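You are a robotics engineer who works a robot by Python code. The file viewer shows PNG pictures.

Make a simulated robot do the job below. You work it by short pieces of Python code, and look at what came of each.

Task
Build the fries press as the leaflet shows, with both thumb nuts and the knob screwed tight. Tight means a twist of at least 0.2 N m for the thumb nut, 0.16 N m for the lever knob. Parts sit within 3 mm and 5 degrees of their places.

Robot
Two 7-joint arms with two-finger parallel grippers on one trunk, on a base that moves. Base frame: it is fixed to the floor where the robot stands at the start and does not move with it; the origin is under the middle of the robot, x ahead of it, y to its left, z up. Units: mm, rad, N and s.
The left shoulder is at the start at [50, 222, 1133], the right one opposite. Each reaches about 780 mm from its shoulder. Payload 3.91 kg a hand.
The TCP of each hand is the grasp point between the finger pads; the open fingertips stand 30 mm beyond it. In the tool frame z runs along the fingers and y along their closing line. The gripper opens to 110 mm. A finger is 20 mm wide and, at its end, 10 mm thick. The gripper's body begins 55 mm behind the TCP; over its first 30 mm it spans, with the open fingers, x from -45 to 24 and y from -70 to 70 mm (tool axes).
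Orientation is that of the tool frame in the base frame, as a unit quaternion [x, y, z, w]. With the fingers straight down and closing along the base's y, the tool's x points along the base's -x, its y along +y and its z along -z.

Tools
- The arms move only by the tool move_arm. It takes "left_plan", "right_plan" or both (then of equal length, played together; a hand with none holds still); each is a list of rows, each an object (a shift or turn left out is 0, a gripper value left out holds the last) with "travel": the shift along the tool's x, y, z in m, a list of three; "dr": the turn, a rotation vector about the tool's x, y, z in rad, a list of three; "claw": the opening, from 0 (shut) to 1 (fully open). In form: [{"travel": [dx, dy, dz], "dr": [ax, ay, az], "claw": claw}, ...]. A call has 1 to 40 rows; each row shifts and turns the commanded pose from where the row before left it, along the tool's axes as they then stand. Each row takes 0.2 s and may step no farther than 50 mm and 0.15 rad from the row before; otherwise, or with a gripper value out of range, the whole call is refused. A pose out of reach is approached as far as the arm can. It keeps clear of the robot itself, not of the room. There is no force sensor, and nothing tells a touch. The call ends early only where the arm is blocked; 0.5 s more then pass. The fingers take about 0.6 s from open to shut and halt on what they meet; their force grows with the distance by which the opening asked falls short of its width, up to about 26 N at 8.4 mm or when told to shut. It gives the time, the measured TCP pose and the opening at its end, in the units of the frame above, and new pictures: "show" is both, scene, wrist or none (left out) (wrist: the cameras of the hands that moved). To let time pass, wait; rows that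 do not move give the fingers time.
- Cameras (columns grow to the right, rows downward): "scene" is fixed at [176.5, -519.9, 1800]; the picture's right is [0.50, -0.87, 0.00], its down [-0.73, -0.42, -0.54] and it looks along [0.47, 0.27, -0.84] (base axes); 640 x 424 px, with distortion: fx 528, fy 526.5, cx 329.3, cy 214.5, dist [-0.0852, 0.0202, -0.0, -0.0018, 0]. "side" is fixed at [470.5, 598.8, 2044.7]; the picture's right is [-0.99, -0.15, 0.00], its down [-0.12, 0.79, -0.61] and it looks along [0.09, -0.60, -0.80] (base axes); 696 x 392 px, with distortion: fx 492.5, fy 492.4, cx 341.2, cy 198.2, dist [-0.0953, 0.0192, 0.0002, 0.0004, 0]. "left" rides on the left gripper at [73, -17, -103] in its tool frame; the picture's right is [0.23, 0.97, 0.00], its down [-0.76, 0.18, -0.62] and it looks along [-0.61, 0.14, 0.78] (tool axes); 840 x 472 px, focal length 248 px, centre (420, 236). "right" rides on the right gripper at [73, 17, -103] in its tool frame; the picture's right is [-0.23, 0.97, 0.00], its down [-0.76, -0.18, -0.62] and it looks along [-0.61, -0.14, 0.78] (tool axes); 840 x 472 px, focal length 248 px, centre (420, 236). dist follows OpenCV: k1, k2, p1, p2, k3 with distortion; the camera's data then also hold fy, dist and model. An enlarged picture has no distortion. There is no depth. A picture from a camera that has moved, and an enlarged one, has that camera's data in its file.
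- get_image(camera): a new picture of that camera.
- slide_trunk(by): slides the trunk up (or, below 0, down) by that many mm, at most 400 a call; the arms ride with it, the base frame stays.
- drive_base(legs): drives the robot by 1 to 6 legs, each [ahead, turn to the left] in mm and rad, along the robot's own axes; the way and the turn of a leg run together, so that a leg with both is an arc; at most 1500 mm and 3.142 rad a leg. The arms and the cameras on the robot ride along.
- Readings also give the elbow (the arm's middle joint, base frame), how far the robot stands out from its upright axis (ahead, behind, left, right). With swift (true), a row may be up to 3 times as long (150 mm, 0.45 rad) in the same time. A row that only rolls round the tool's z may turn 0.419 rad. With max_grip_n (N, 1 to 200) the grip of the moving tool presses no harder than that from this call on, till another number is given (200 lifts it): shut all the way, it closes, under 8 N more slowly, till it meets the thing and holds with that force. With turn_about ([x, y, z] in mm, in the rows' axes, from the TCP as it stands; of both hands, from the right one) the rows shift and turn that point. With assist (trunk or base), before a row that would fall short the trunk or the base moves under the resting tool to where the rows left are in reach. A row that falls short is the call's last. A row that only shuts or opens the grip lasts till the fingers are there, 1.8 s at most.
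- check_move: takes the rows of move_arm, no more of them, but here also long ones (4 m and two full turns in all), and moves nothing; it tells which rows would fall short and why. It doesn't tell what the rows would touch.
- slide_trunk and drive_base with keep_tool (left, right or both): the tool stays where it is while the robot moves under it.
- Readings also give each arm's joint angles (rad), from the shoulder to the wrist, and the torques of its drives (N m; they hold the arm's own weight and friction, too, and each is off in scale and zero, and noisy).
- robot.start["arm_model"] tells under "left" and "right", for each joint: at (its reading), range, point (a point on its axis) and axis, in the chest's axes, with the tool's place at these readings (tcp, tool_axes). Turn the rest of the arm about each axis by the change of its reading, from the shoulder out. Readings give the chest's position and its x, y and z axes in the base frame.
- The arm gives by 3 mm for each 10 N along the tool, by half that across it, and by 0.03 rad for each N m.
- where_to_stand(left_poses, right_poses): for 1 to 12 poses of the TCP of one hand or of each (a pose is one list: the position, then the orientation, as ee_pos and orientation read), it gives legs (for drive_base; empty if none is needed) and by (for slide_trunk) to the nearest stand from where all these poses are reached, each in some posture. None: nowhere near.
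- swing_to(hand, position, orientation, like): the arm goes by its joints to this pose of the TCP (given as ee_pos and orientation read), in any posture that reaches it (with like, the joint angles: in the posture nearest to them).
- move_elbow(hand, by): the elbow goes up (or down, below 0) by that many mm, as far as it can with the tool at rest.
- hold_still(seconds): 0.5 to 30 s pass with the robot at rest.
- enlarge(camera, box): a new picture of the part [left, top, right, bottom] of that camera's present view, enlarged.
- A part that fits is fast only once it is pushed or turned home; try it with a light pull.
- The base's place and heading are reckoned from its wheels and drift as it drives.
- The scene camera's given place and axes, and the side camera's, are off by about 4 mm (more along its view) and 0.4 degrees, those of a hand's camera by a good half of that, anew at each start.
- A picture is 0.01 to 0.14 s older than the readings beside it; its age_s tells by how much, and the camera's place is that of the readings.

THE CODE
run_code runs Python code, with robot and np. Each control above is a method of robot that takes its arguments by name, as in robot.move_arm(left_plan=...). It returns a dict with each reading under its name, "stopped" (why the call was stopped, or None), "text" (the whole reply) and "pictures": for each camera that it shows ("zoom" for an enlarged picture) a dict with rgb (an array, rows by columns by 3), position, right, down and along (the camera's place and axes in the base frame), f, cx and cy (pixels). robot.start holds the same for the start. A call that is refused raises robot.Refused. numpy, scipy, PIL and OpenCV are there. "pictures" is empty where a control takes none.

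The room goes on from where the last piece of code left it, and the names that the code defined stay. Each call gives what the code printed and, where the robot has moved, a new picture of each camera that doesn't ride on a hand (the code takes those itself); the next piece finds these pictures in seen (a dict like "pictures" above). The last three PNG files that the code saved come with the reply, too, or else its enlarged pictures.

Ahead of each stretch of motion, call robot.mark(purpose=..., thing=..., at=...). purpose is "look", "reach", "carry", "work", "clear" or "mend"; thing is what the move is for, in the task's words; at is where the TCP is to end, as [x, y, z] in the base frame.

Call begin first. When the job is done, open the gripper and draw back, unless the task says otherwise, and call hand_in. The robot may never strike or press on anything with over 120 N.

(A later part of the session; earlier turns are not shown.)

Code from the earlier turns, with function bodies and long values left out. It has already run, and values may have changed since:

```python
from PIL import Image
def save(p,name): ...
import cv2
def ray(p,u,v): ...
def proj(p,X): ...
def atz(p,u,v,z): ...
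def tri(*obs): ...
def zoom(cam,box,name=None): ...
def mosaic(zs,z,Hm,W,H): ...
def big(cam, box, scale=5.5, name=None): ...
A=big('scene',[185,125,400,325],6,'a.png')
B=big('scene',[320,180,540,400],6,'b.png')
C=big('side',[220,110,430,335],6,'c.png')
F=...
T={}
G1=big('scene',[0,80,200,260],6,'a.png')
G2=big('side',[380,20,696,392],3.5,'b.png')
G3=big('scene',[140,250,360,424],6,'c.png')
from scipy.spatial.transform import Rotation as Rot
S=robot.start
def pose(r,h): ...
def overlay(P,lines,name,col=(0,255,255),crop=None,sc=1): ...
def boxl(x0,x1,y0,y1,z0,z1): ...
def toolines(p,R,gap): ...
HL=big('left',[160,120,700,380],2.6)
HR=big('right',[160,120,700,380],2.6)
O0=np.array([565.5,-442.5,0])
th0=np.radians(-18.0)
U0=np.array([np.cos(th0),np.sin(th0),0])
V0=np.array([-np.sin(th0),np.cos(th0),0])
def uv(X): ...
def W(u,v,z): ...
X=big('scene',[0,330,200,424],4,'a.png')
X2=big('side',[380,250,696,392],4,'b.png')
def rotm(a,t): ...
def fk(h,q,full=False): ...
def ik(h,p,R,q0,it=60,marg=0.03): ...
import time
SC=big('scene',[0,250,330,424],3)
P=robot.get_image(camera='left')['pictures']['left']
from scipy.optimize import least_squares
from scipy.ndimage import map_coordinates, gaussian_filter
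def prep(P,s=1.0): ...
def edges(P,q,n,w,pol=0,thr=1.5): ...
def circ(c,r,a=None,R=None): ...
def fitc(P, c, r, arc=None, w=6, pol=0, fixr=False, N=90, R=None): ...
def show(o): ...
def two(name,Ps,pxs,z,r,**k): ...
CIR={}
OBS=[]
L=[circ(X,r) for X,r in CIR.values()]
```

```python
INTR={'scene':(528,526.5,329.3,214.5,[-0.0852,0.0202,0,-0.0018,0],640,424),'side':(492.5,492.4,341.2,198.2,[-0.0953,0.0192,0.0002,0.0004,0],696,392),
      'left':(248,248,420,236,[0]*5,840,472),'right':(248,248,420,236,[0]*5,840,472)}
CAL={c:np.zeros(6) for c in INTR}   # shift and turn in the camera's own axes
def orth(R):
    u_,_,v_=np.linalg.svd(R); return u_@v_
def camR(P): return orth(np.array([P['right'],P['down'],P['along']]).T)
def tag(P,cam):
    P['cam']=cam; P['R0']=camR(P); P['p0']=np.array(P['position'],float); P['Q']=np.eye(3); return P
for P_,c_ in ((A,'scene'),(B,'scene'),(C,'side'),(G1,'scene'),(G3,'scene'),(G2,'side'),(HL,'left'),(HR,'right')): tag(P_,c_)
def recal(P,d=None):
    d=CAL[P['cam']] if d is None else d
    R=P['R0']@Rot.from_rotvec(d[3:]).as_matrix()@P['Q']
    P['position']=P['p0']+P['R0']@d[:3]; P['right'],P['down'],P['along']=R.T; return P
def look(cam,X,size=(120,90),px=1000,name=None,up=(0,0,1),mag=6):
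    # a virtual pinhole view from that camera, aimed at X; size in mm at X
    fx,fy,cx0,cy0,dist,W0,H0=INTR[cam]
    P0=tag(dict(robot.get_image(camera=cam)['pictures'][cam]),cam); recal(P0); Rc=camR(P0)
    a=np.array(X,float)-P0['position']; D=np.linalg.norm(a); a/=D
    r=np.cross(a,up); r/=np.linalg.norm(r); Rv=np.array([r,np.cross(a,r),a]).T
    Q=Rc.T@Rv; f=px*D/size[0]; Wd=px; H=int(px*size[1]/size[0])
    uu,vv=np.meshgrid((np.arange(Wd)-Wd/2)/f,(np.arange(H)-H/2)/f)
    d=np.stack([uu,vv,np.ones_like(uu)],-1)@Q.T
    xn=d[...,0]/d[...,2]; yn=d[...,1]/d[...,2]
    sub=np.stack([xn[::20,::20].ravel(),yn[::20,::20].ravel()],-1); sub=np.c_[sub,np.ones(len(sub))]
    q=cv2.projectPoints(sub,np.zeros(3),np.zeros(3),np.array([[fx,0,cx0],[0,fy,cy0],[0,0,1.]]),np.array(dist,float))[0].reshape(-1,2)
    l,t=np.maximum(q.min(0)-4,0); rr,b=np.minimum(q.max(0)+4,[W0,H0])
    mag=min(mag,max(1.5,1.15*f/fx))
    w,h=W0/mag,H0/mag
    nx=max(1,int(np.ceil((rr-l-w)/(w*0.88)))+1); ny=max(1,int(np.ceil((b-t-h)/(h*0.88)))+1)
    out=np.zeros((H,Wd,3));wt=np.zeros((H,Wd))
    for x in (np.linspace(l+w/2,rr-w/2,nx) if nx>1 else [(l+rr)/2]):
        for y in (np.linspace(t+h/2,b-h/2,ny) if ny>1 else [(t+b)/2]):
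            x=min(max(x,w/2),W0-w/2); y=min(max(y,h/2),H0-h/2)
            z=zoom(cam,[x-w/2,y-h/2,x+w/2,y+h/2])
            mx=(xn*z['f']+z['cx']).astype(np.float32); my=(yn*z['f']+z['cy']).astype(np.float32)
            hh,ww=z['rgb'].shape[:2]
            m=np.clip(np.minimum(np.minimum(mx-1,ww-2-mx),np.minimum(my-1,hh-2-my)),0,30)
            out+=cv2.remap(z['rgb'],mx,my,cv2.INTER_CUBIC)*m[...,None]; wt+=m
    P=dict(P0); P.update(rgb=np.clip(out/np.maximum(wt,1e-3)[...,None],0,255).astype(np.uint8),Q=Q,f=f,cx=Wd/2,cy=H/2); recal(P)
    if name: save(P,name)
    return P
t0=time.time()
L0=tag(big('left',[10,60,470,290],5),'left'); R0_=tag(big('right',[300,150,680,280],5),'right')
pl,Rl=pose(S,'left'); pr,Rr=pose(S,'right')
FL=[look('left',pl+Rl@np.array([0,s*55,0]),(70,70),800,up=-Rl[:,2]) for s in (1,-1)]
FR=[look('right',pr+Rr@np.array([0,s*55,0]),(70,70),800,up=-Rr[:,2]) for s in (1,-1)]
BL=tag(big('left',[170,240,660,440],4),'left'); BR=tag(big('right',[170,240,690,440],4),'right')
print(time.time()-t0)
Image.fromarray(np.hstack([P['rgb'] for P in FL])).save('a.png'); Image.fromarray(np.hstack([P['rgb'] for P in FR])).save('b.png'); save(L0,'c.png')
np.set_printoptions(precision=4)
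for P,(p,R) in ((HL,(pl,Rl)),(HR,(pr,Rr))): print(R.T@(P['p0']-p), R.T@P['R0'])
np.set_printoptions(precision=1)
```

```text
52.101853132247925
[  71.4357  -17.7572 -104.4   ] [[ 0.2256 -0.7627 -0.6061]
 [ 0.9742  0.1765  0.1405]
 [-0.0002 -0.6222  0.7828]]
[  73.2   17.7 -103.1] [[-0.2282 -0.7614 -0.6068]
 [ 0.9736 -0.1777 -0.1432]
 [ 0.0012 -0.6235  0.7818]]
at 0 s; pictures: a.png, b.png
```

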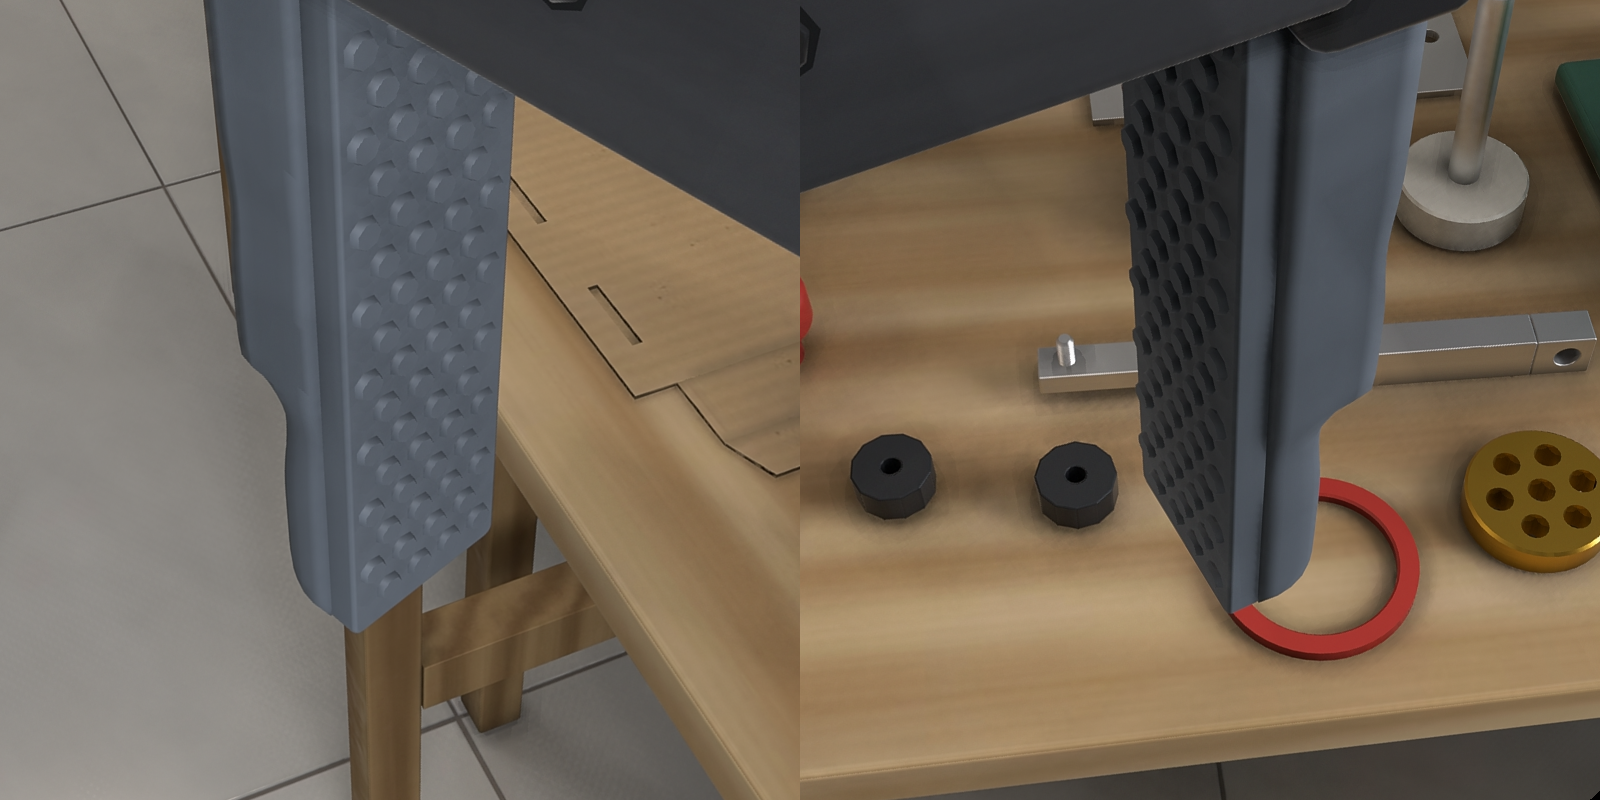

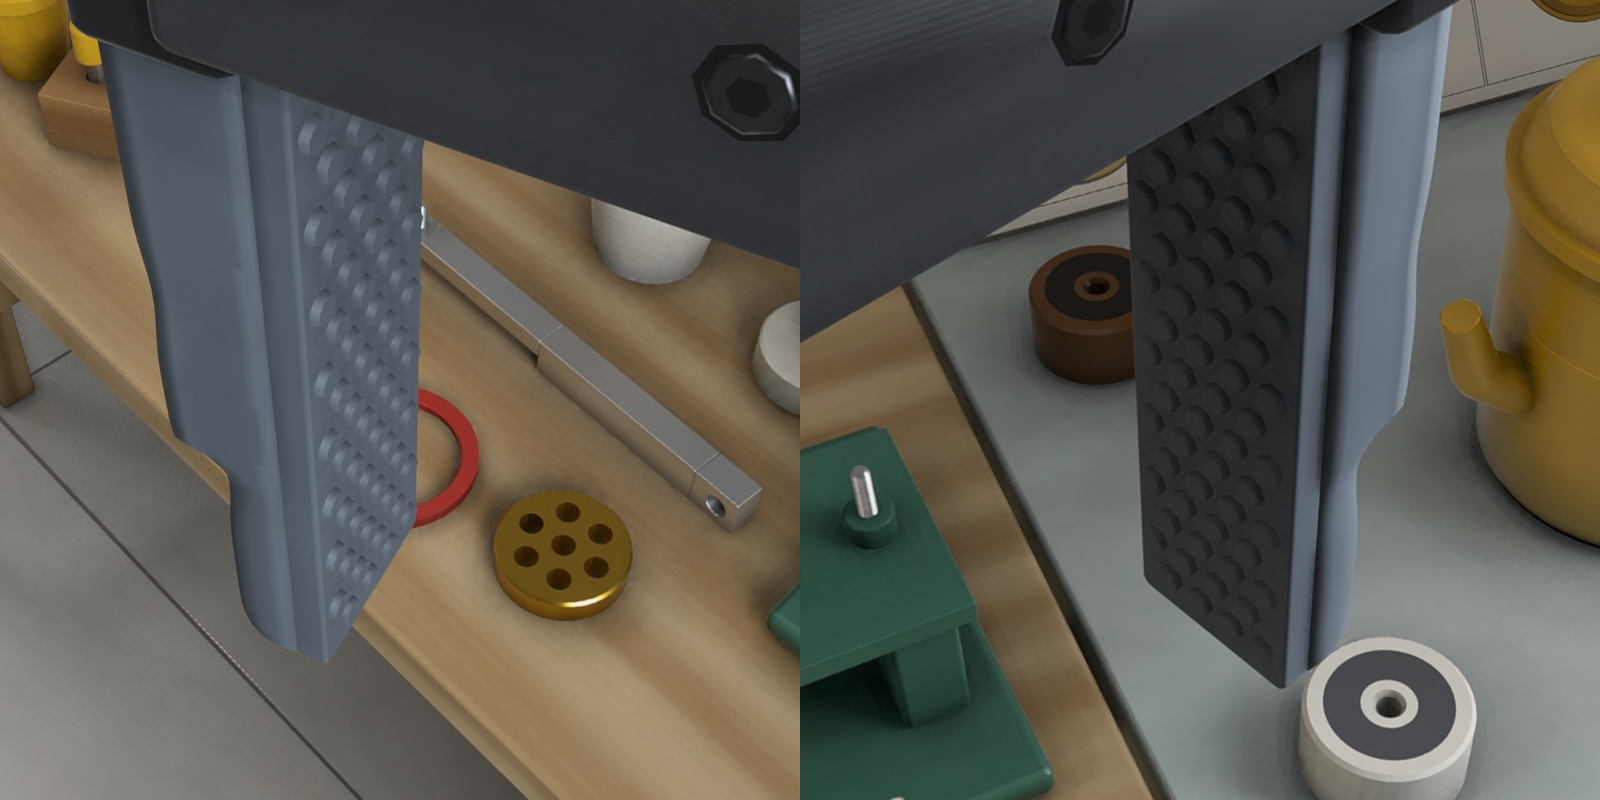

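```python
np.set_printoptions(precision=2)
r=robot.get_image(camera='left'); print(r.keys(), r['text']); print(r['pictures']['left']['position'])
r=robot.check_move(left_plan=[{'travel':[0,0,0.01]}]); print(r)
CL={'left':(FL,[[(357,633),(490,531),(331,5),(513,95)],[(431,613),(343,478),(446,50),(323,85)]]),
    'right':(FR,[[(327,662),(416,522),(288,95),(423,143)],[(483,688),(344,578),(520,42),(328,157)]])}
def fitmount(h,p,R,fix=True):
    Fs,cl=CL[h]
    def f(x):
        res=[]
        for P,c,s in zip(Fs,cl,(1,-1)):
            Q=recal(dict(P),x[:6]); a,g=x[6],x[7]
            for k,sx in enumerate((1,-1)):
                q0=proj(Q,p+R@np.array([sx*a,s*g,30])); q1=proj(Q,p+R@np.array([sx*a,s*g,-20]))
                res+=list(q0-c[k]); t=(q1-q0)/np.linalg.norm(q1-q0); e=np.array(c[2+k])-q0; res.append(t[0]*e[1]-t[1]*e[0])
        return np.r_[np.array(res)/1.5,x[:3]/3,x[3:6]/0.004,(x[6]-10)/0.5,(x[7]-55.3)/0.4]
    s=least_squares(f,np.r_[np.zeros(6),10,55.3]); x=s.x
    Q=recal(dict(Fs[0]),x[:6]); print(h,x[:3],np.degrees(x[3:6]),x[6:],s.fun[:12]*1.5,'cam in tool',R.T@(Q['position']-p))
    return x
xl=fitmount('left',pl,Rl); xr=fitmount('right',pr,Rr)
```

```text
dict_keys(['stopped', 'text', 'taken', 'pictures']) taken
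[ 331.3  -29.5 1219.3]
{'stopped': None, 'text': 'every row is in reach', 'every row is in reach': '', 'pictures': {}}
left [ 0.39 -3.11 -1.5 ] [0.15 0.15 0.1 ] [ 9.55 55.3 ] [-0.9   1.71 -0.94 -0.49 -1.33  0.27 -2.28  1.67  0.76  1.78 -2.07 -1.29] cam in tool [  74.8   -18.13 -103.64]
right [-0.83  1.49  1.89] [-0.18  0.02 -0.16] [ 9.61 55.42] [ 0.82  1.97  0.23 -0.51 -1.81  0.03 -1.13  0.4   0.53  0.61 -0.53 -0.84] cam in tool [  71.11   16.35 -102.55]
at 0 s; pictures: scene, side
```

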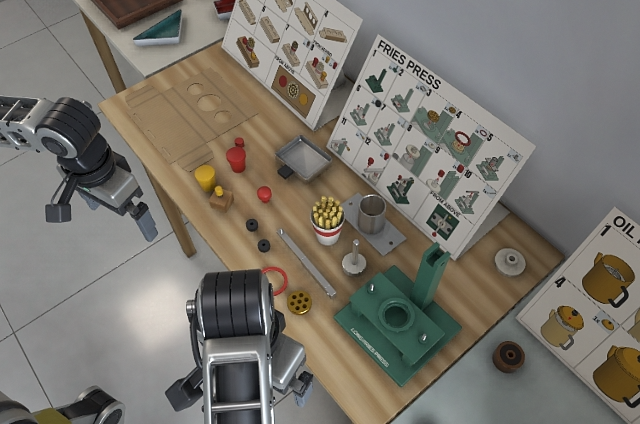

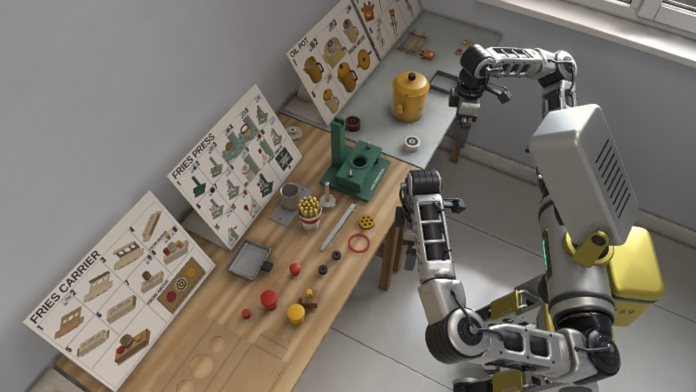

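```python
np.set_printoptions(precision=1)
for q in [(568,690),(585,880),(606,1020),(530,455),(820,840),(850,960),(790,660)]:
    d=ray(G2,*q); o=G2['position']; n=np.cross(d,[0,1,0]); n/=np.linalg.norm(n)
    print(q,(np.array([50,0,1133])-o)@n, atz(G2,*q,1133))
print('oil pot',uv(atz(G2,112,195,960)),uv(atz(G2,100,310,800)), uv(tri((G2,113,190),(HR,98,358))[0]))
MT={}
for h,x,P,(p,R) in (('left',xl,FL[0],(pl,Rl)),('right',xr,FR[0],(pr,Rr))):
    MT[h]=(R.T@(P['p0']+P['R0']@x[:3]-p), R.T@P['R0']@Rot.from_rotvec(x[3:6]).as_matrix())
# wrist places in the press frame
def wr(u,v,z,tilt=0,az=0): 
    t=np.radians(tilt);a=np.radians(az); return np.array([u-190*np.sin(t)*np.cos(a),v-190*np.sin(t)*np.sin(a),z+190*np.cos(t)])
LT={'tray':wr(85,435,832),'nutR':wr(0,-67,920),'cap':wr(61,584,835),'captop':wr(0,0,1050),'knob':wr(-100,0,1070),'barrelL':wr(139,204,870),'lever':wr(-10,0,1050)}
RT={'barrel':wr(139,204,870),'lid20':wr(291,-68,830,20,5),'lid30':wr(291,-68,830,30,5),'pin30':wr(-73,469,875,30,65),'pin45':wr(-73,469,870,45,65)}
for (u,v,hd) in [(-385,110,10),(-420,70,10),(-420,110,5),(-420,110,0),(-400,110,0),(-400,90,5),(-410,100,5),(-400,130,0)]:
    c,s=np.cos(np.radians(hd)),np.sin(np.radians(hd))
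    sl=np.array([u+50*c-222*s,v+50*s+222*c,1133]); sr=np.array([u+50*c+222*s,v+50*s-222*c,1133])
    print((u,v,hd),{k:int(np.linalg.norm(w-sl)) for k,w in LT.items()},{k:int(np.linalg.norm(w-sr)) for k,w in RT.items()})
```

```text
(568, 690) -60.70632285953073 [ 115.2 -101.  1133. ]
(585, 880) -64.00137769007756 [ 118.6   39.5 1133. ]
(606, 1020) -61.5980231999251 [ 116.1  129.5 1133. ]
(530, 455) -67.3305167591471 [ 122.1 -308.3 1133. ]
(820, 840) 66.10514421102451 [ -25.2   -9.6 1133. ]
(850, 960) 68.17160558604918 [ -27.7   70.6 1133. ]
(790, 660) 70.8152619232072 [ -30.8 -147.  1133. ]
oil pot [ -26.6 -355.9  960. ] [ -27.5 -369.2  800. ] [ -23.  -368.4  953.2]
(-385, 110, 10) {'tray': 482, 'nutR': 551, 'cap': 511, 'captop': 515, 'knob': 452, 'barrelL': 535, 'lever': 507} {'barrel': 536, 'lid20': 538, 'lid30': 513, 'pin30': 525, 'pin45': 494}
(-420, 70, 10) {'tray': 524, 'nutR': 548, 'cap': 561, 'captop': 517, 'knob': 447, 'barrelL': 560, 'lever': 509} {'barrel': 587, 'lid20': 575, 'lid30': 550, 'pin30': 574, 'pin45': 543}
(-420, 110, 5) {'tray': 497, 'nutR': 560, 'cap': 525, 'captop': 525, 'knob': 461, 'barrelL': 549, 'lever': 517} {'barrel': 584, 'lid20': 591, 'lid30': 565, 'pin30': 552, 'pin45': 521}
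(-420, 110, 0) {'tray': 479, 'nutR': 544, 'cap': 510, 'captop': 508, 'knob': 446, 'barrelL': 529, 'lever': 501} {'barrel': 603, 'lid20': 610, 'lid30': 584, 'pin30': 565, 'pin45': 533}
(-400, 110, 0) {'tray': 460, 'nutR': 531, 'cap': 494, 'captop': 494, 'knob': 434, 'barrelL': 510, 'lever': 487} {'barrel': 586, 'lid20': 590, 'lid30': 564, 'pin30': 556, 'pin45': 525}
(-400, 90, 5) {'tray': 482, 'nutR': 532, 'cap': 518, 'captop': 497, 'knob': 433, 'barrelL': 525, 'lever': 490} {'barrel': 579, 'lid20': 573, 'lid30': 547, 'pin30': 562, 'pin45': 530}
(-410, 100, 5) {'tray': 490, 'nutR': 546, 'cap': 522, 'captop': 511, 'knob': 447, 'barrelL': 537, 'lever': 503} {'barrel': 581, 'lid20': 582, 'lid30': 556, 'pin30': 557, 'pin45': 525}
(-400, 130, 0) {'tray': 456, 'nutR': 546, 'cap': 484, 'captop': 507, 'knob': 450, 'barrelL': 516, 'lever': 500} {'barrel': 576, 'lid20': 589, 'lid30': 563, 'pin30': 538, 'pin45': 507}
at 0 s; pictures: none, as the robot has not moved
```

```python
tgt=W(-397,105,0); x0,y0,h0=S['robot x, y, heading']
d=np.array([tgt[0]-x0,tgt[1]-y0]); a=np.arctan2(d[1],d[0])
legs=[[0,float(a-h0)],[float(np.linalg.norm(d)),0],[0,float(np.radians(-8)-a)]]
print(legs)
robot.mark(purpose='reach',thing='tray',at=W(84,435,900).round().tolist())
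r=robot.drive_base(legs=legs); print(r['text']); LAST=r
```

```text
[[0, -0.7815009301514123], [313.91608584341446, 0], [0, 0.639874589991866]]
time: 8.6
left_ee_pos: [512.4, -492.9, 1116.5]
left_orientation: [0.364, 0.932, 0.0, 0.0]
left_finger_gap: 109.8
left_joint angles: [1.941, 0.188, -1.464, 1.489, 1.927, -1.766, 1.356]
left_joint torques: [9.67, 0.66, 6.71, -1.39, 0.06, -0.08, -0.07]
left_elbow: [638.5, -240.8, 1239.8]
right_ee_pos: [203.9, -673.8, 1163.5]
right_orientation: [0.365, 0.931, -0.001, -0.001]
right_finger_gap: 110.1
right_joint angles: [-0.024, 1.943, 0.586, 1.963, -0.986, 1.897, -2.534]
right_joint torques: [5.73, 7.53, 4.04, -2.39, 0.01, 0.04, -0.02]
right_elbow: [-58.4, -620.4, 1249.5]
trunk travel left (down, up): [-375.0, 107.0]
robot x, y, heading: [227.9, -209.6, -0.747]
stands out: [449.0, 293.0, 317.0, 567.0]
chest position: [224.0, -209.7, 1133.8]
chest axes: [[0.7338, -0.6794, 0.0], [0.6794, 0.7338, 0.0], [0.0, 0.0, 1.0]]
stopped in leg 2: the robot was blocked (the scanner: something stands in the base's way); the commanded pose is now the measured one
at 9 s; pictures: scene, side
```

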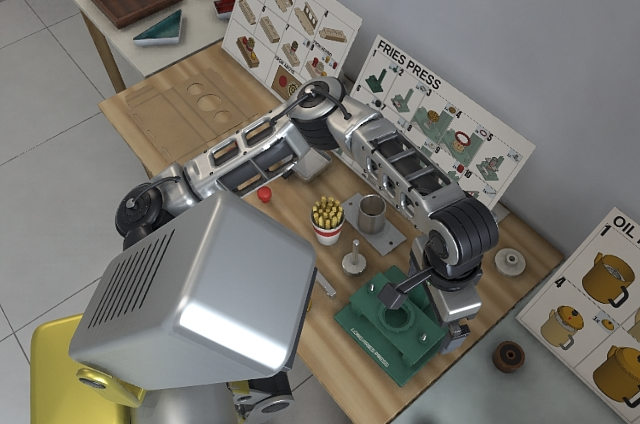

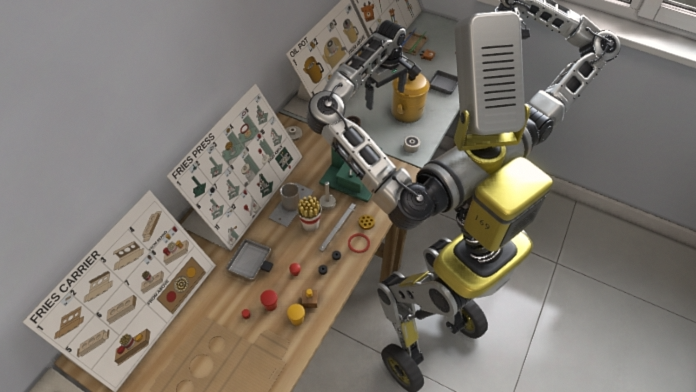

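```python
K=big('side',[340,200,560,392],5,'a.png')
K2=big('scene',[200,340,360,424],6,'b.png')
print(uv([227.9,-209.6,0]))
```

```text
[-393.   117.2    0. ]
at 9 s; pictures: a.png, b.png
```

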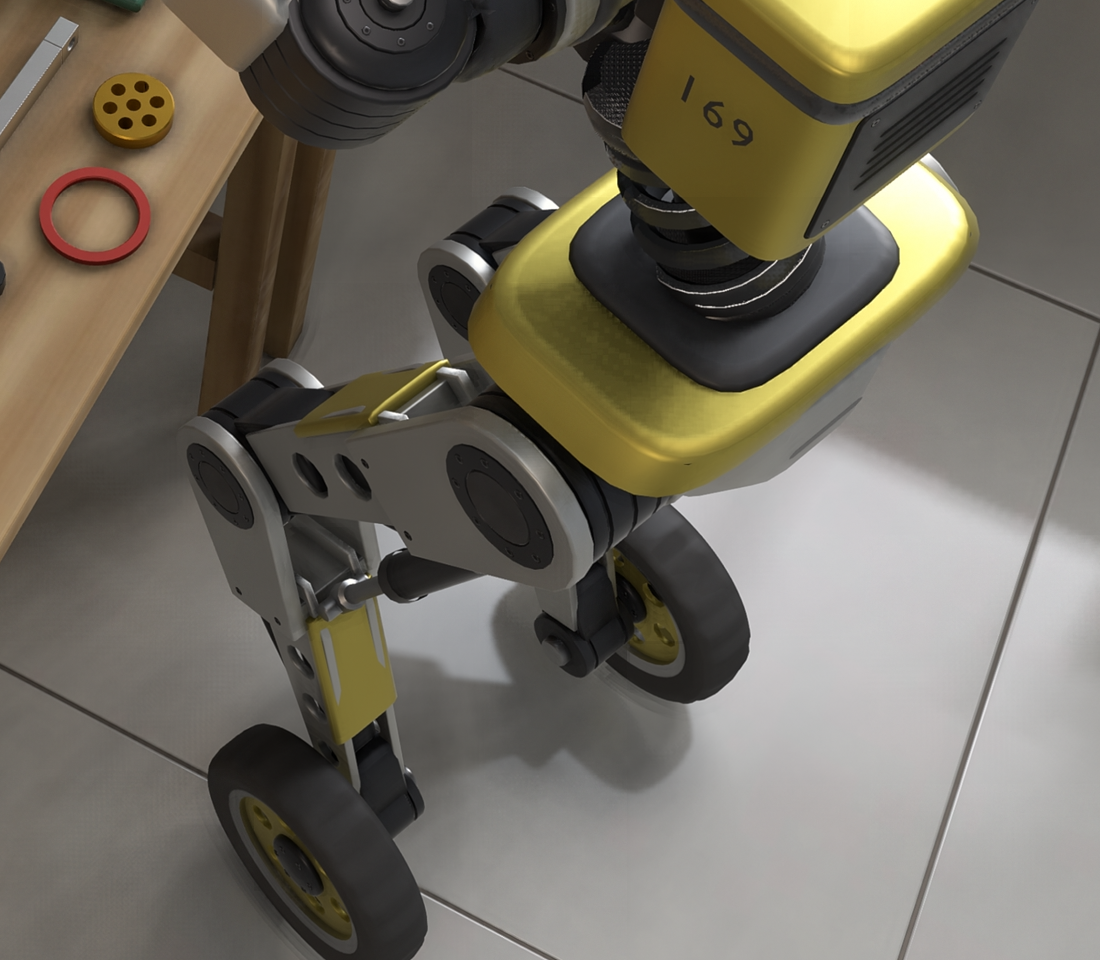

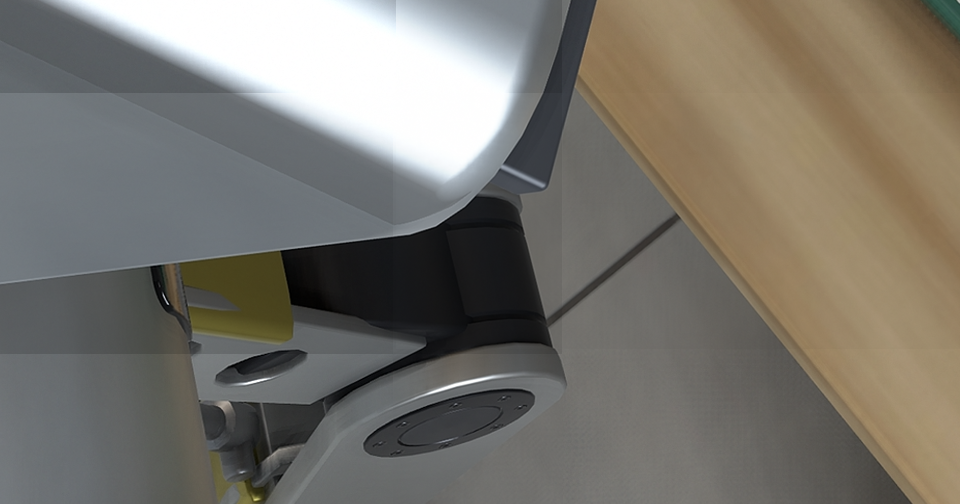

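```python
r=robot.drive_base(legs=[[0,float(np.radians(-9.5)+0.747)]]); print(r['text']); LAST=r
```

```text
time: 10.7
left_ee_pos: [618.9, -292.1, 1116.3]
left_orientation: [0.085, 0.996, 0.0, 0.0]
left_finger_gap: 109.8
left_joint angles: [1.941, 0.187, -1.464, 1.487, 1.925, -1.766, 1.358]
left_joint torques: [9.83, 0.23, 6.51, -1.29, 0.09, -0.18, -0.08]
left_elbow: [588.0, -9.3, 1242.8]
right_ee_pos: [457.5, -612.0, 1163.2]
right_orientation: [0.087, 0.996, -0.001, 0.0]
right_finger_gap: 110.1
right_joint angles: [-0.023, 1.941, 0.586, 1.963, -0.986, 1.899, -2.532]
right_joint torques: [5.69, 7.09, 3.75, -2.02, -0.03, 0.07, -0.05]
right_elbow: [208.0, -709.6, 1252.7]
trunk travel left (down, up): [-375.0, 107.0]
robot x, y, heading: [225.7, -207.6, -0.173]
stands out: [449.0, 293.0, 316.0, 567.0]
chest position: [223.9, -209.9, 1133.8]
chest axes: [[0.985, -0.1724, 0.0001], [0.1724, 0.985, 0.0003], [-0.0001, -0.0003, 1.0]]
at 11 s; pictures: scene, side
```

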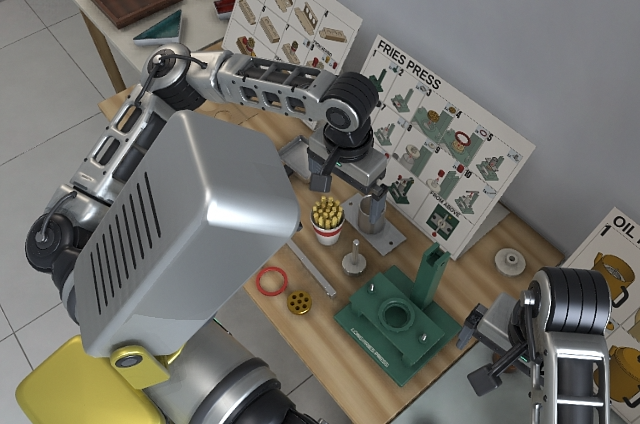

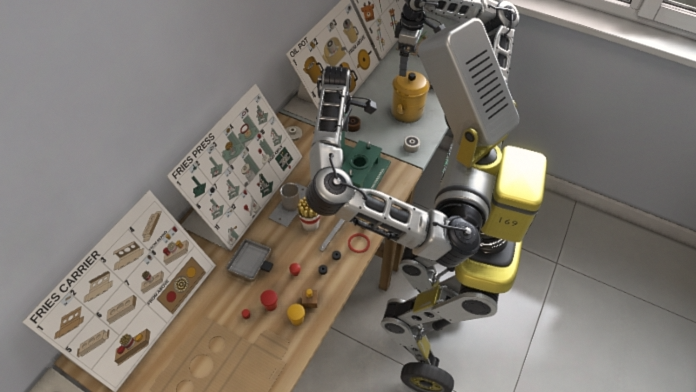

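```python
def settool(P,h,p,R):
    # put a hand picture's camera where the fitted mount has it for that tool pose
    P['p0']=p+R@MT[h][0]; P['R0']=R@MT[h][1]; return recal(P,np.zeros(6))
L1=tag(big('left',[130,0,760,330],3),'left'); R1=tag(big('right',[330,40,840,330],3.5),'right')
for P,h in ((L1,'left'),(R1,'right')):
    p,R=pose(LAST,h); print(h,R.T@(P['p0']-p),np.round(R.T@P['R0'],4).tolist())
    P['rep']=(P['p0'].copy(),P['R0'].copy()); P['tool']=(p,R); settool(P,h,p,R)
L=[circ(X,r) for X,r in CIR.values()]
overlay(L1,L,'a.png'); overlay(R1,L,'b.png')
```

```text
left [  70.6  -16.7 -102.9] [[0.2255, -0.7628, -0.606], [0.9743, 0.1764, 0.1404], [-0.0002, -0.6221, 0.783]]
right [  72.8   18.  -103.2] [[-0.2266, -0.7623, -0.6063], [0.974, -0.1782, -0.1399], [-0.0014, -0.6222, 0.7829]]
at 11 s; pictures: a.png, b.png
```

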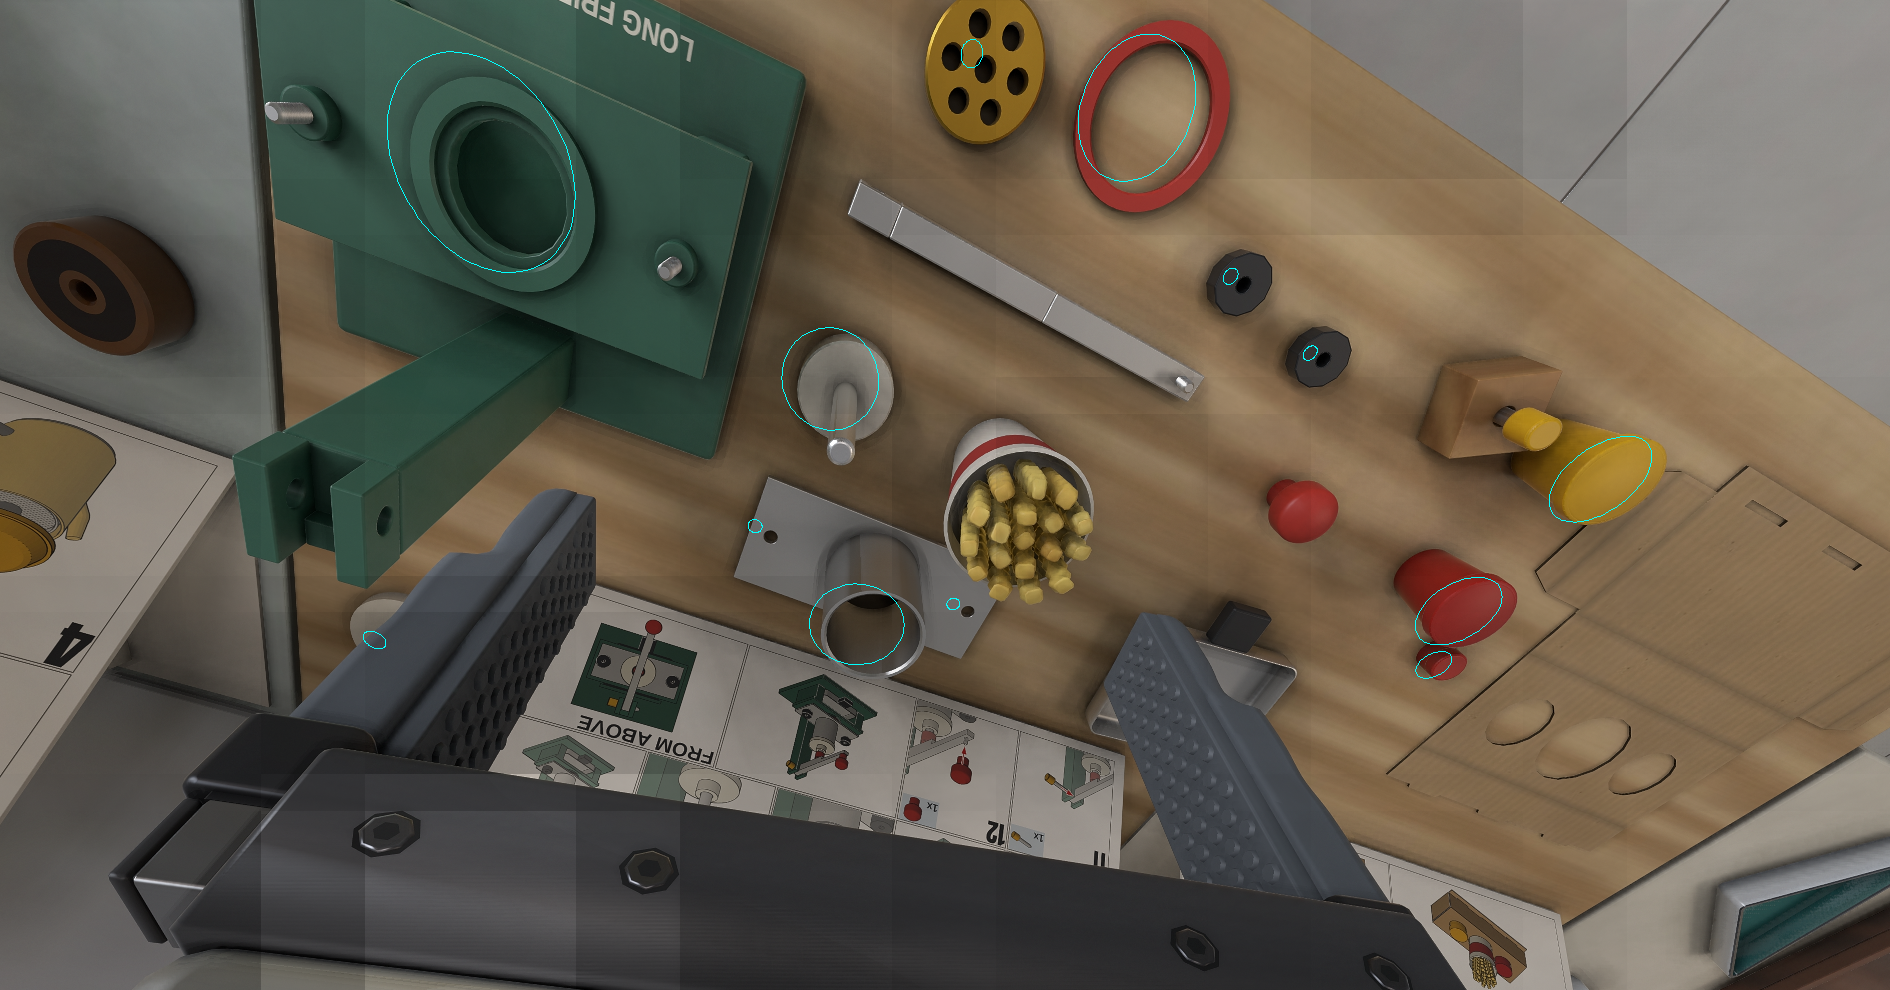

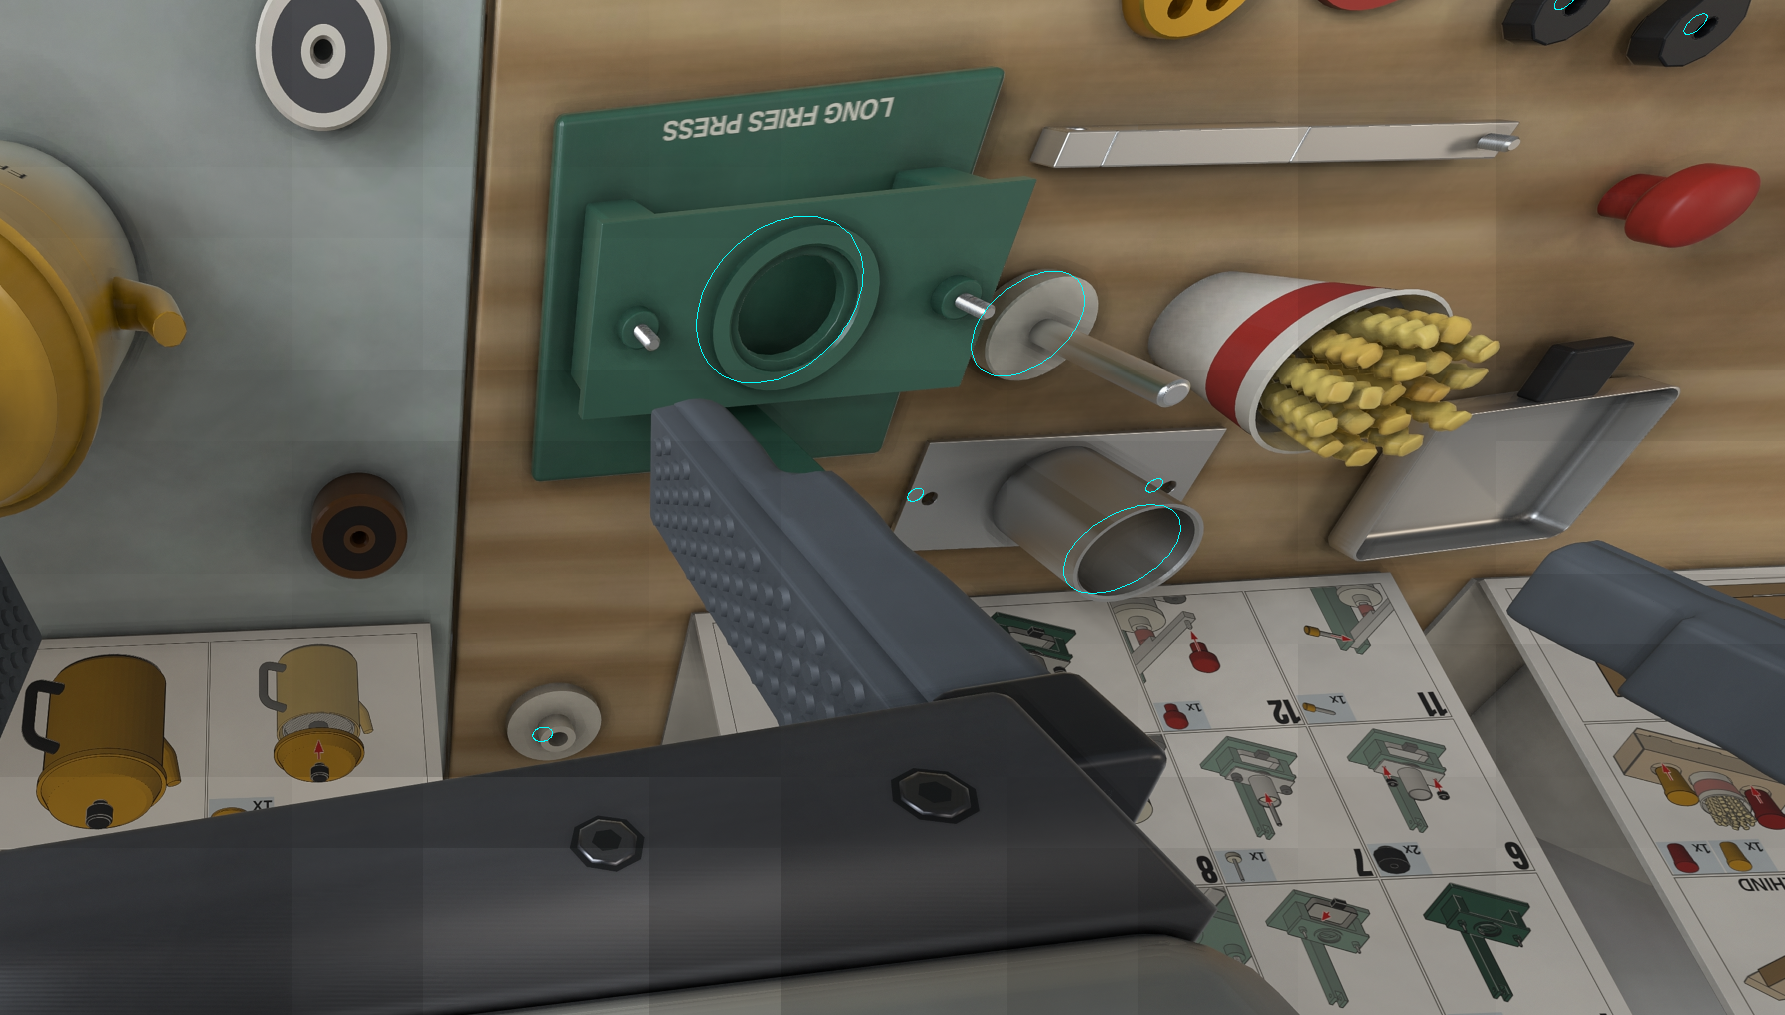

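```python
settool(L0,'left',pl,Rl); settool(R0_,'right',pr,Rr)
PTS={k:v.copy() for k,v in T.items()}
for k,(X,r_) in CIR.items(): PTS[k]=X.copy()
OB=[(n,P,np.array(px,float),0.4) for n,P,px in OBS if n not in('ring','cap','redcup','yelcup')]
for k in ['plungtop','studL','studR','lev_e1','lev_e2','lev_f1','lev_f2','deckFL','deckBL','deckFR','deckBR','colFL','colBL','colFR','colBR']:
    for P,u_,v_ in F[k]: OB.append((k,P,np.array([u_,v_],float),2.0))
cL={'plungtop':(841,452),'studL':(666,269),'studR':(272,111),'lev_e1':(848,213),'lev_e2':(860,181),'lev_f1':(1203,378),'lev_f2':(1192,401),'deckFL':(752,160),'deckBL':(703,378),'deckBR':(276,218),'colFL':(362,493),'colBL':(366,588),'colFR':(234,457),'colBR':(247,555)}
cR={'studL':(988,311),'studR':(652,343),'plungtop':(1173,393),'deckFL':(1036,178),'deckFR':(603,223),'deckBR':(580,418),'deckBL':(962,384),'lev_e1':(1054,166),'lev_e2':(1070,132),'lev_f1':(1518,122),'lev_f2':(1498,157)}
for P,cc in ((L1,cL),(R1,cR)):
    for k,px in cc.items(): OB.append((k,P,np.array(px,float),2.0))
def addc(P,name,px=None,w=5,pol=0,sig=0.4,arc=None):
    X,r_=PTS[name],CIR[name][1]
    o=fitc(P,X if px is None else atz(P,*px,X[2]),r_,w=w,pol=pol,arc=arc); print(name,show(o))
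    if o and o['sh']>0.6: OB.append((name,P,o['px'],sig))
for n,px in {'die':(984,69),'nut2':(1243,284),'nut1':(1323,359),'bh2':(770,537),'bh1':(967,611),'seat':(497,189),'barrel':(872,633)}.items(): addc(L1,n,px)
for n,px in {'bh2':(929,498),'bh1':(1168,487),'lid':(557,738),'seat':(797,312),'barrel':(1136,554)}.items(): addc(R1,n,px)
for n in ['die','nut1','nut2','seat']: addc(L0,n,w=14)
for n in ['die','seat']: addc(R0_,n,w=14)
overlay(L0,[circ(X,r) for X,r in CIR.values()],'a.png'); overlay(R0_,[circ(X,r) for X,r in CIR.values()],'b.png')
```

```text
die c=[522.52, -248.95, 810.6] r=4.44 rms=0.10 sh=1.00
nut2 c=[593.39, -114.5, 816.2] r=3.41 rms=0.19 sh=1.00
nut1 c=[623.71, -62.03, 816.35] r=3.40 rms=0.20 sh=1.00
bh2 c=[743.28, -344.96, 801.31] r=4.15 rms=0.12 sh=1.00
bh1 c=[788.43, -218.42, 801.71] r=4.13 rms=0.13 sh=1.00
seat c=[570.74, -438.06, 869.49] r=35.01 rms=0.54 sh=0.29
barrel c=[765.72, -281.63, 870.81] r=26.19 rms=0.32 sh=1.00
bh2 c=[742.55, -346.6, 801.31] r=4.16 rms=0.17 sh=1.00
bh1 c=[787.4, -220.81, 801.71] r=3.74 rms=0.37 sh=0.87
lid c=[829.25, -589.13, 817.95] r=6.58 rms=0.06 sh=1.00
seat c=[571.64, -436.43, 869.49] r=33.99 rms=0.09 sh=1.00
barrel c=[765.1, -283.97, 870.81] r=25.86 rms=0.30 sh=1.00
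die c=[521.28, -255.12, 810.6] r=4.44 rms=0.15 sh=1.00
nut1 c=[623.73, -69.72, 816.35] r=3.20 rms=0.23 sh=1.00
nut2 c=[593.03, -121.7, 816.2] r=3.22 rms=0.19 sh=1.00
seat c=[568.98, -442.77, 869.49] r=33.97 rms=0.12 sh=0.98
die c=[520.97, -257.18, 810.6] r=4.39 rms=0.06 sh=1.00
seat c=[568.25, -444.18, 869.49] r=33.95 rms=0.15 sh=1.00
at 11 s; pictures: b.png
```

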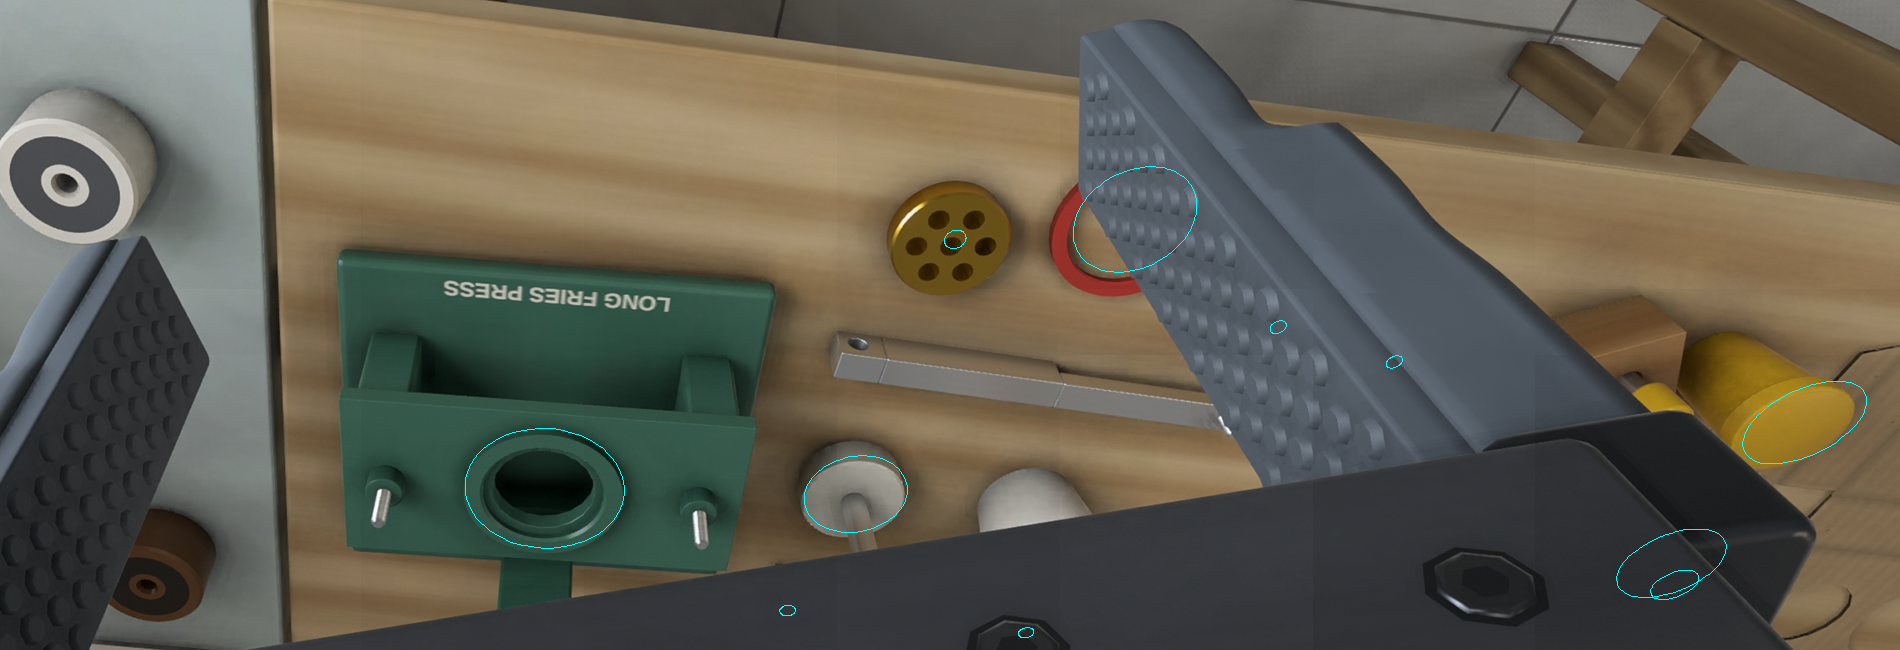

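```python
addc(L1,'seat',(503,184),w=8)
MT0={h:(MT[h][0].copy(),MT[h][1].copy()) for h in MT}
L0['tool']=(pl,Rl); R0_['tool']=(pr,Rr); L0['pre']=R0_['pre']=True
for P in (A,B,C): P['pre']=True
HP=[L0,R0_,L1,R1]
PIV=np.array([0,0,15.])
def mount(h,m):
    dR=Rot.from_rotvec(m[:3]).as_matrix(); return PIV+dR@(MT0[h][0]-PIV)+m[3:6], dR@MT0[h][1]
def campose(P,x,idx):
    if P['cam'] in ('scene','side'):
        d=x[idx[P['cam']]:][:6]; p=P['pN']+P['RN']@d[:3]; R=P['RN']@Rot.from_rotvec(d[3:]).as_matrix()
    else:
        d=x[idx[id(P)]:][:6]; mt,mR=mount(P['cam'],x[idx[P['cam']]:][:6])
        tp,tR=P['tool']; tp=tp+d[:3]; tR=Rot.from_rotvec(d[3:]).as_matrix()@tR
        p=tp+tR@mt; R=tR@mR
    if P.get('pre'):
        g=x[:3]; Rg=Rot.from_rotvec([0,0,g[2]]).as_matrix(); c=np.array([600,-300,0.]); p=c+Rg@(p-c)+np.array([g[0],g[1],0]); R=Rg@R
    return p,R
for P in (A,B,C): P['pN']=P['p0'].copy(); P['RN']=P['R0'].copy()
def BA(verbose=True):
    global MT
    names=sorted({o[0] for o in OB}); idx={'scene':3,'side':9,'left':15,'right':21}; n=27
    for P in HP: idx[id(P)]=n; n+=6
    pi={k:n+3*i for i,k in enumerate(names)}
    x0=np.r_[np.zeros(n),np.concatenate([PTS[k] for k in names])]
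    sig=np.r_[[20,20,0.03],[4,4,6,.007,.007,.007]*2,[.004]*3,[.3]*3,[.004]*3,[.3]*3,([.6]*3+[.0015]*3)*len(HP)]
    pics={id(o[1]):o[1] for o in OB}
    grp={i:[o for o in OB if id(o[1])==i] for i in pics}
    def f(x):
        res=[x[:n]/sig]
        for i,P in pics.items():
            p,R=campose(P,x,idx); R=R@P['Q']
            X=np.array([x[pi[o[0]]:pi[o[0]]+3] for o in grp[i]]); Y=(X-p)@R
            q=Y[:,:2]/Y[:,2:]*P['f']+[P['cx'],P['cy']]
            res.append(((q-np.array([o[2] for o in grp[i]]))/np.array([o[3] for o in grp[i]])[:,None]).ravel())
        return np.concatenate(res)
    s=least_squares(f,x0,x_scale=np.r_[sig,np.ones(3*len(names))],loss='soft_l1',f_scale=2); x=s.x
    for k in names: PTS[k]=x[pi[k]:pi[k]+3].copy()
    for P in pics.values():
        p,R=campose(P,x,idx); P['p0'],P['R0']=p,R; recal(P,np.zeros(6))
    for h in MT: MT[h]=mount(h,x[idx[h]:][:6])
    if verbose:
        print('G',x[:2],np.degrees(x[2]))
        for c in ('scene','side'): print(c,x[idx[c]:][:3],np.degrees(x[idx[c]+3:][:3]).round(2).tolist())
        for c in ('left','right'): print(c,np.degrees(x[idx[c]:][:3]).round(2).tolist(),x[idx[c]+3:][:3],MT[c][0])
        for P in HP: print(P['cam'],x[idx[id(P)]:][:3],np.degrees(x[idx[id(P)]+3:][:3]).round(2).tolist())
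        rr=s.fun[n:].reshape(-1,2); oo=[o for i in pics for o in grp[i]]
        print('rms',np.sqrt((rr**2).mean()),[(o[0],o[1]['cam'],e.round(1).tolist()) for o,e in zip(oo,rr) if np.abs(e).max()>2.2])
    return x
xb=BA()
def setframe():
    global O0,th0,U0,V0
    d=(PTS['studL']-PTS['studR'])+(PTS['deckFL']-PTS['deckFR'])+(PTS['deckBL']-PTS['deckBR']); th0=np.arctan2(-d[0],d[1])
    O0=np.r_[PTS['seat'][:2],0]; U0=np.array([np.cos(th0),np.sin(th0),0]); V0=np.array([-np.sin(th0),np.cos(th0),0]); print(O0,np.degrees(th0))
setframe()
for k in sorted({o[0] for o in OB}): print(k,uv(PTS[k]))
```

```text
seat c=[571.97, -436.33, 869.49] r=34.13 rms=0.09 sh=1.00
G [1.1 7.7] 0.6054791408976136
scene [2.2 2.4 3.8] [0.28, 0.07, -0.09]
side [-1.7  2.5 -3.3] [0.13, -0.05, -0.01]
left [0.06, -0.08, 0.05] [-0. -0.  0.] [  75.   -18.  -103.5]
right [-0.01, -0.15, -0.15] [ 0.   0.  -0.1] [  71.5   16.2 -102.4]
left [0.1 0.  0.3] [-0.02, -0.02, 0.0]
right [-0.1 -0.   0.3] [-0.0, -0.01, 0.01]
left [-0.1 -0.2 -0.5] [0.01, 0.01, -0.01]
right [0.1 0.2 0. ] [0.0, -0.01, 0.01]
rms 0.5095320496784176 []
[ 571.9 -436.1    0. ] -17.384293696990362
barrel [139.  204.7 870.9]
bh1 [141.8 271.7 801.9]
bh2 [136.2 137.6 801.9]
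colBL [  93.5   16.1 1013. ]
colBR [  93.6  -16.1 1013.3]
colFL [  60.6   16.3 1013.1]
colFR [  61.3  -15.9 1013. ]
deckBL [ 41.3  86.  865.7]
deckBR [ 41.5 -86.3 864.7]
deckFL [-42.3  85.3 865.6]
deckFR [-42.4 -85.7 864.7]
die [-102.6  163.6  810.3]
lev_e1 [-35.6 126.8 815.3]
lev_e2 [-48.4 127.6 816.1]
lev_f1 [-33.2 320.3 815.9]
lev_f2 [-20.9 320.5 815.9]
lid [291. -68. 820.]
nut1 [-61.7 372.2 815.3]
nut2 [-75.  313.  815.3]
plung [ 38.4 151.5 815.3]
plungtop [ 38.5 151.5 901.9]
seat [  0.    0.  870.4]
studL [ -0.2  67.2 893.2]
studR [ -0.4 -66.9 894.1]
at 11 s; pictures: none, as the robot has not moved
```

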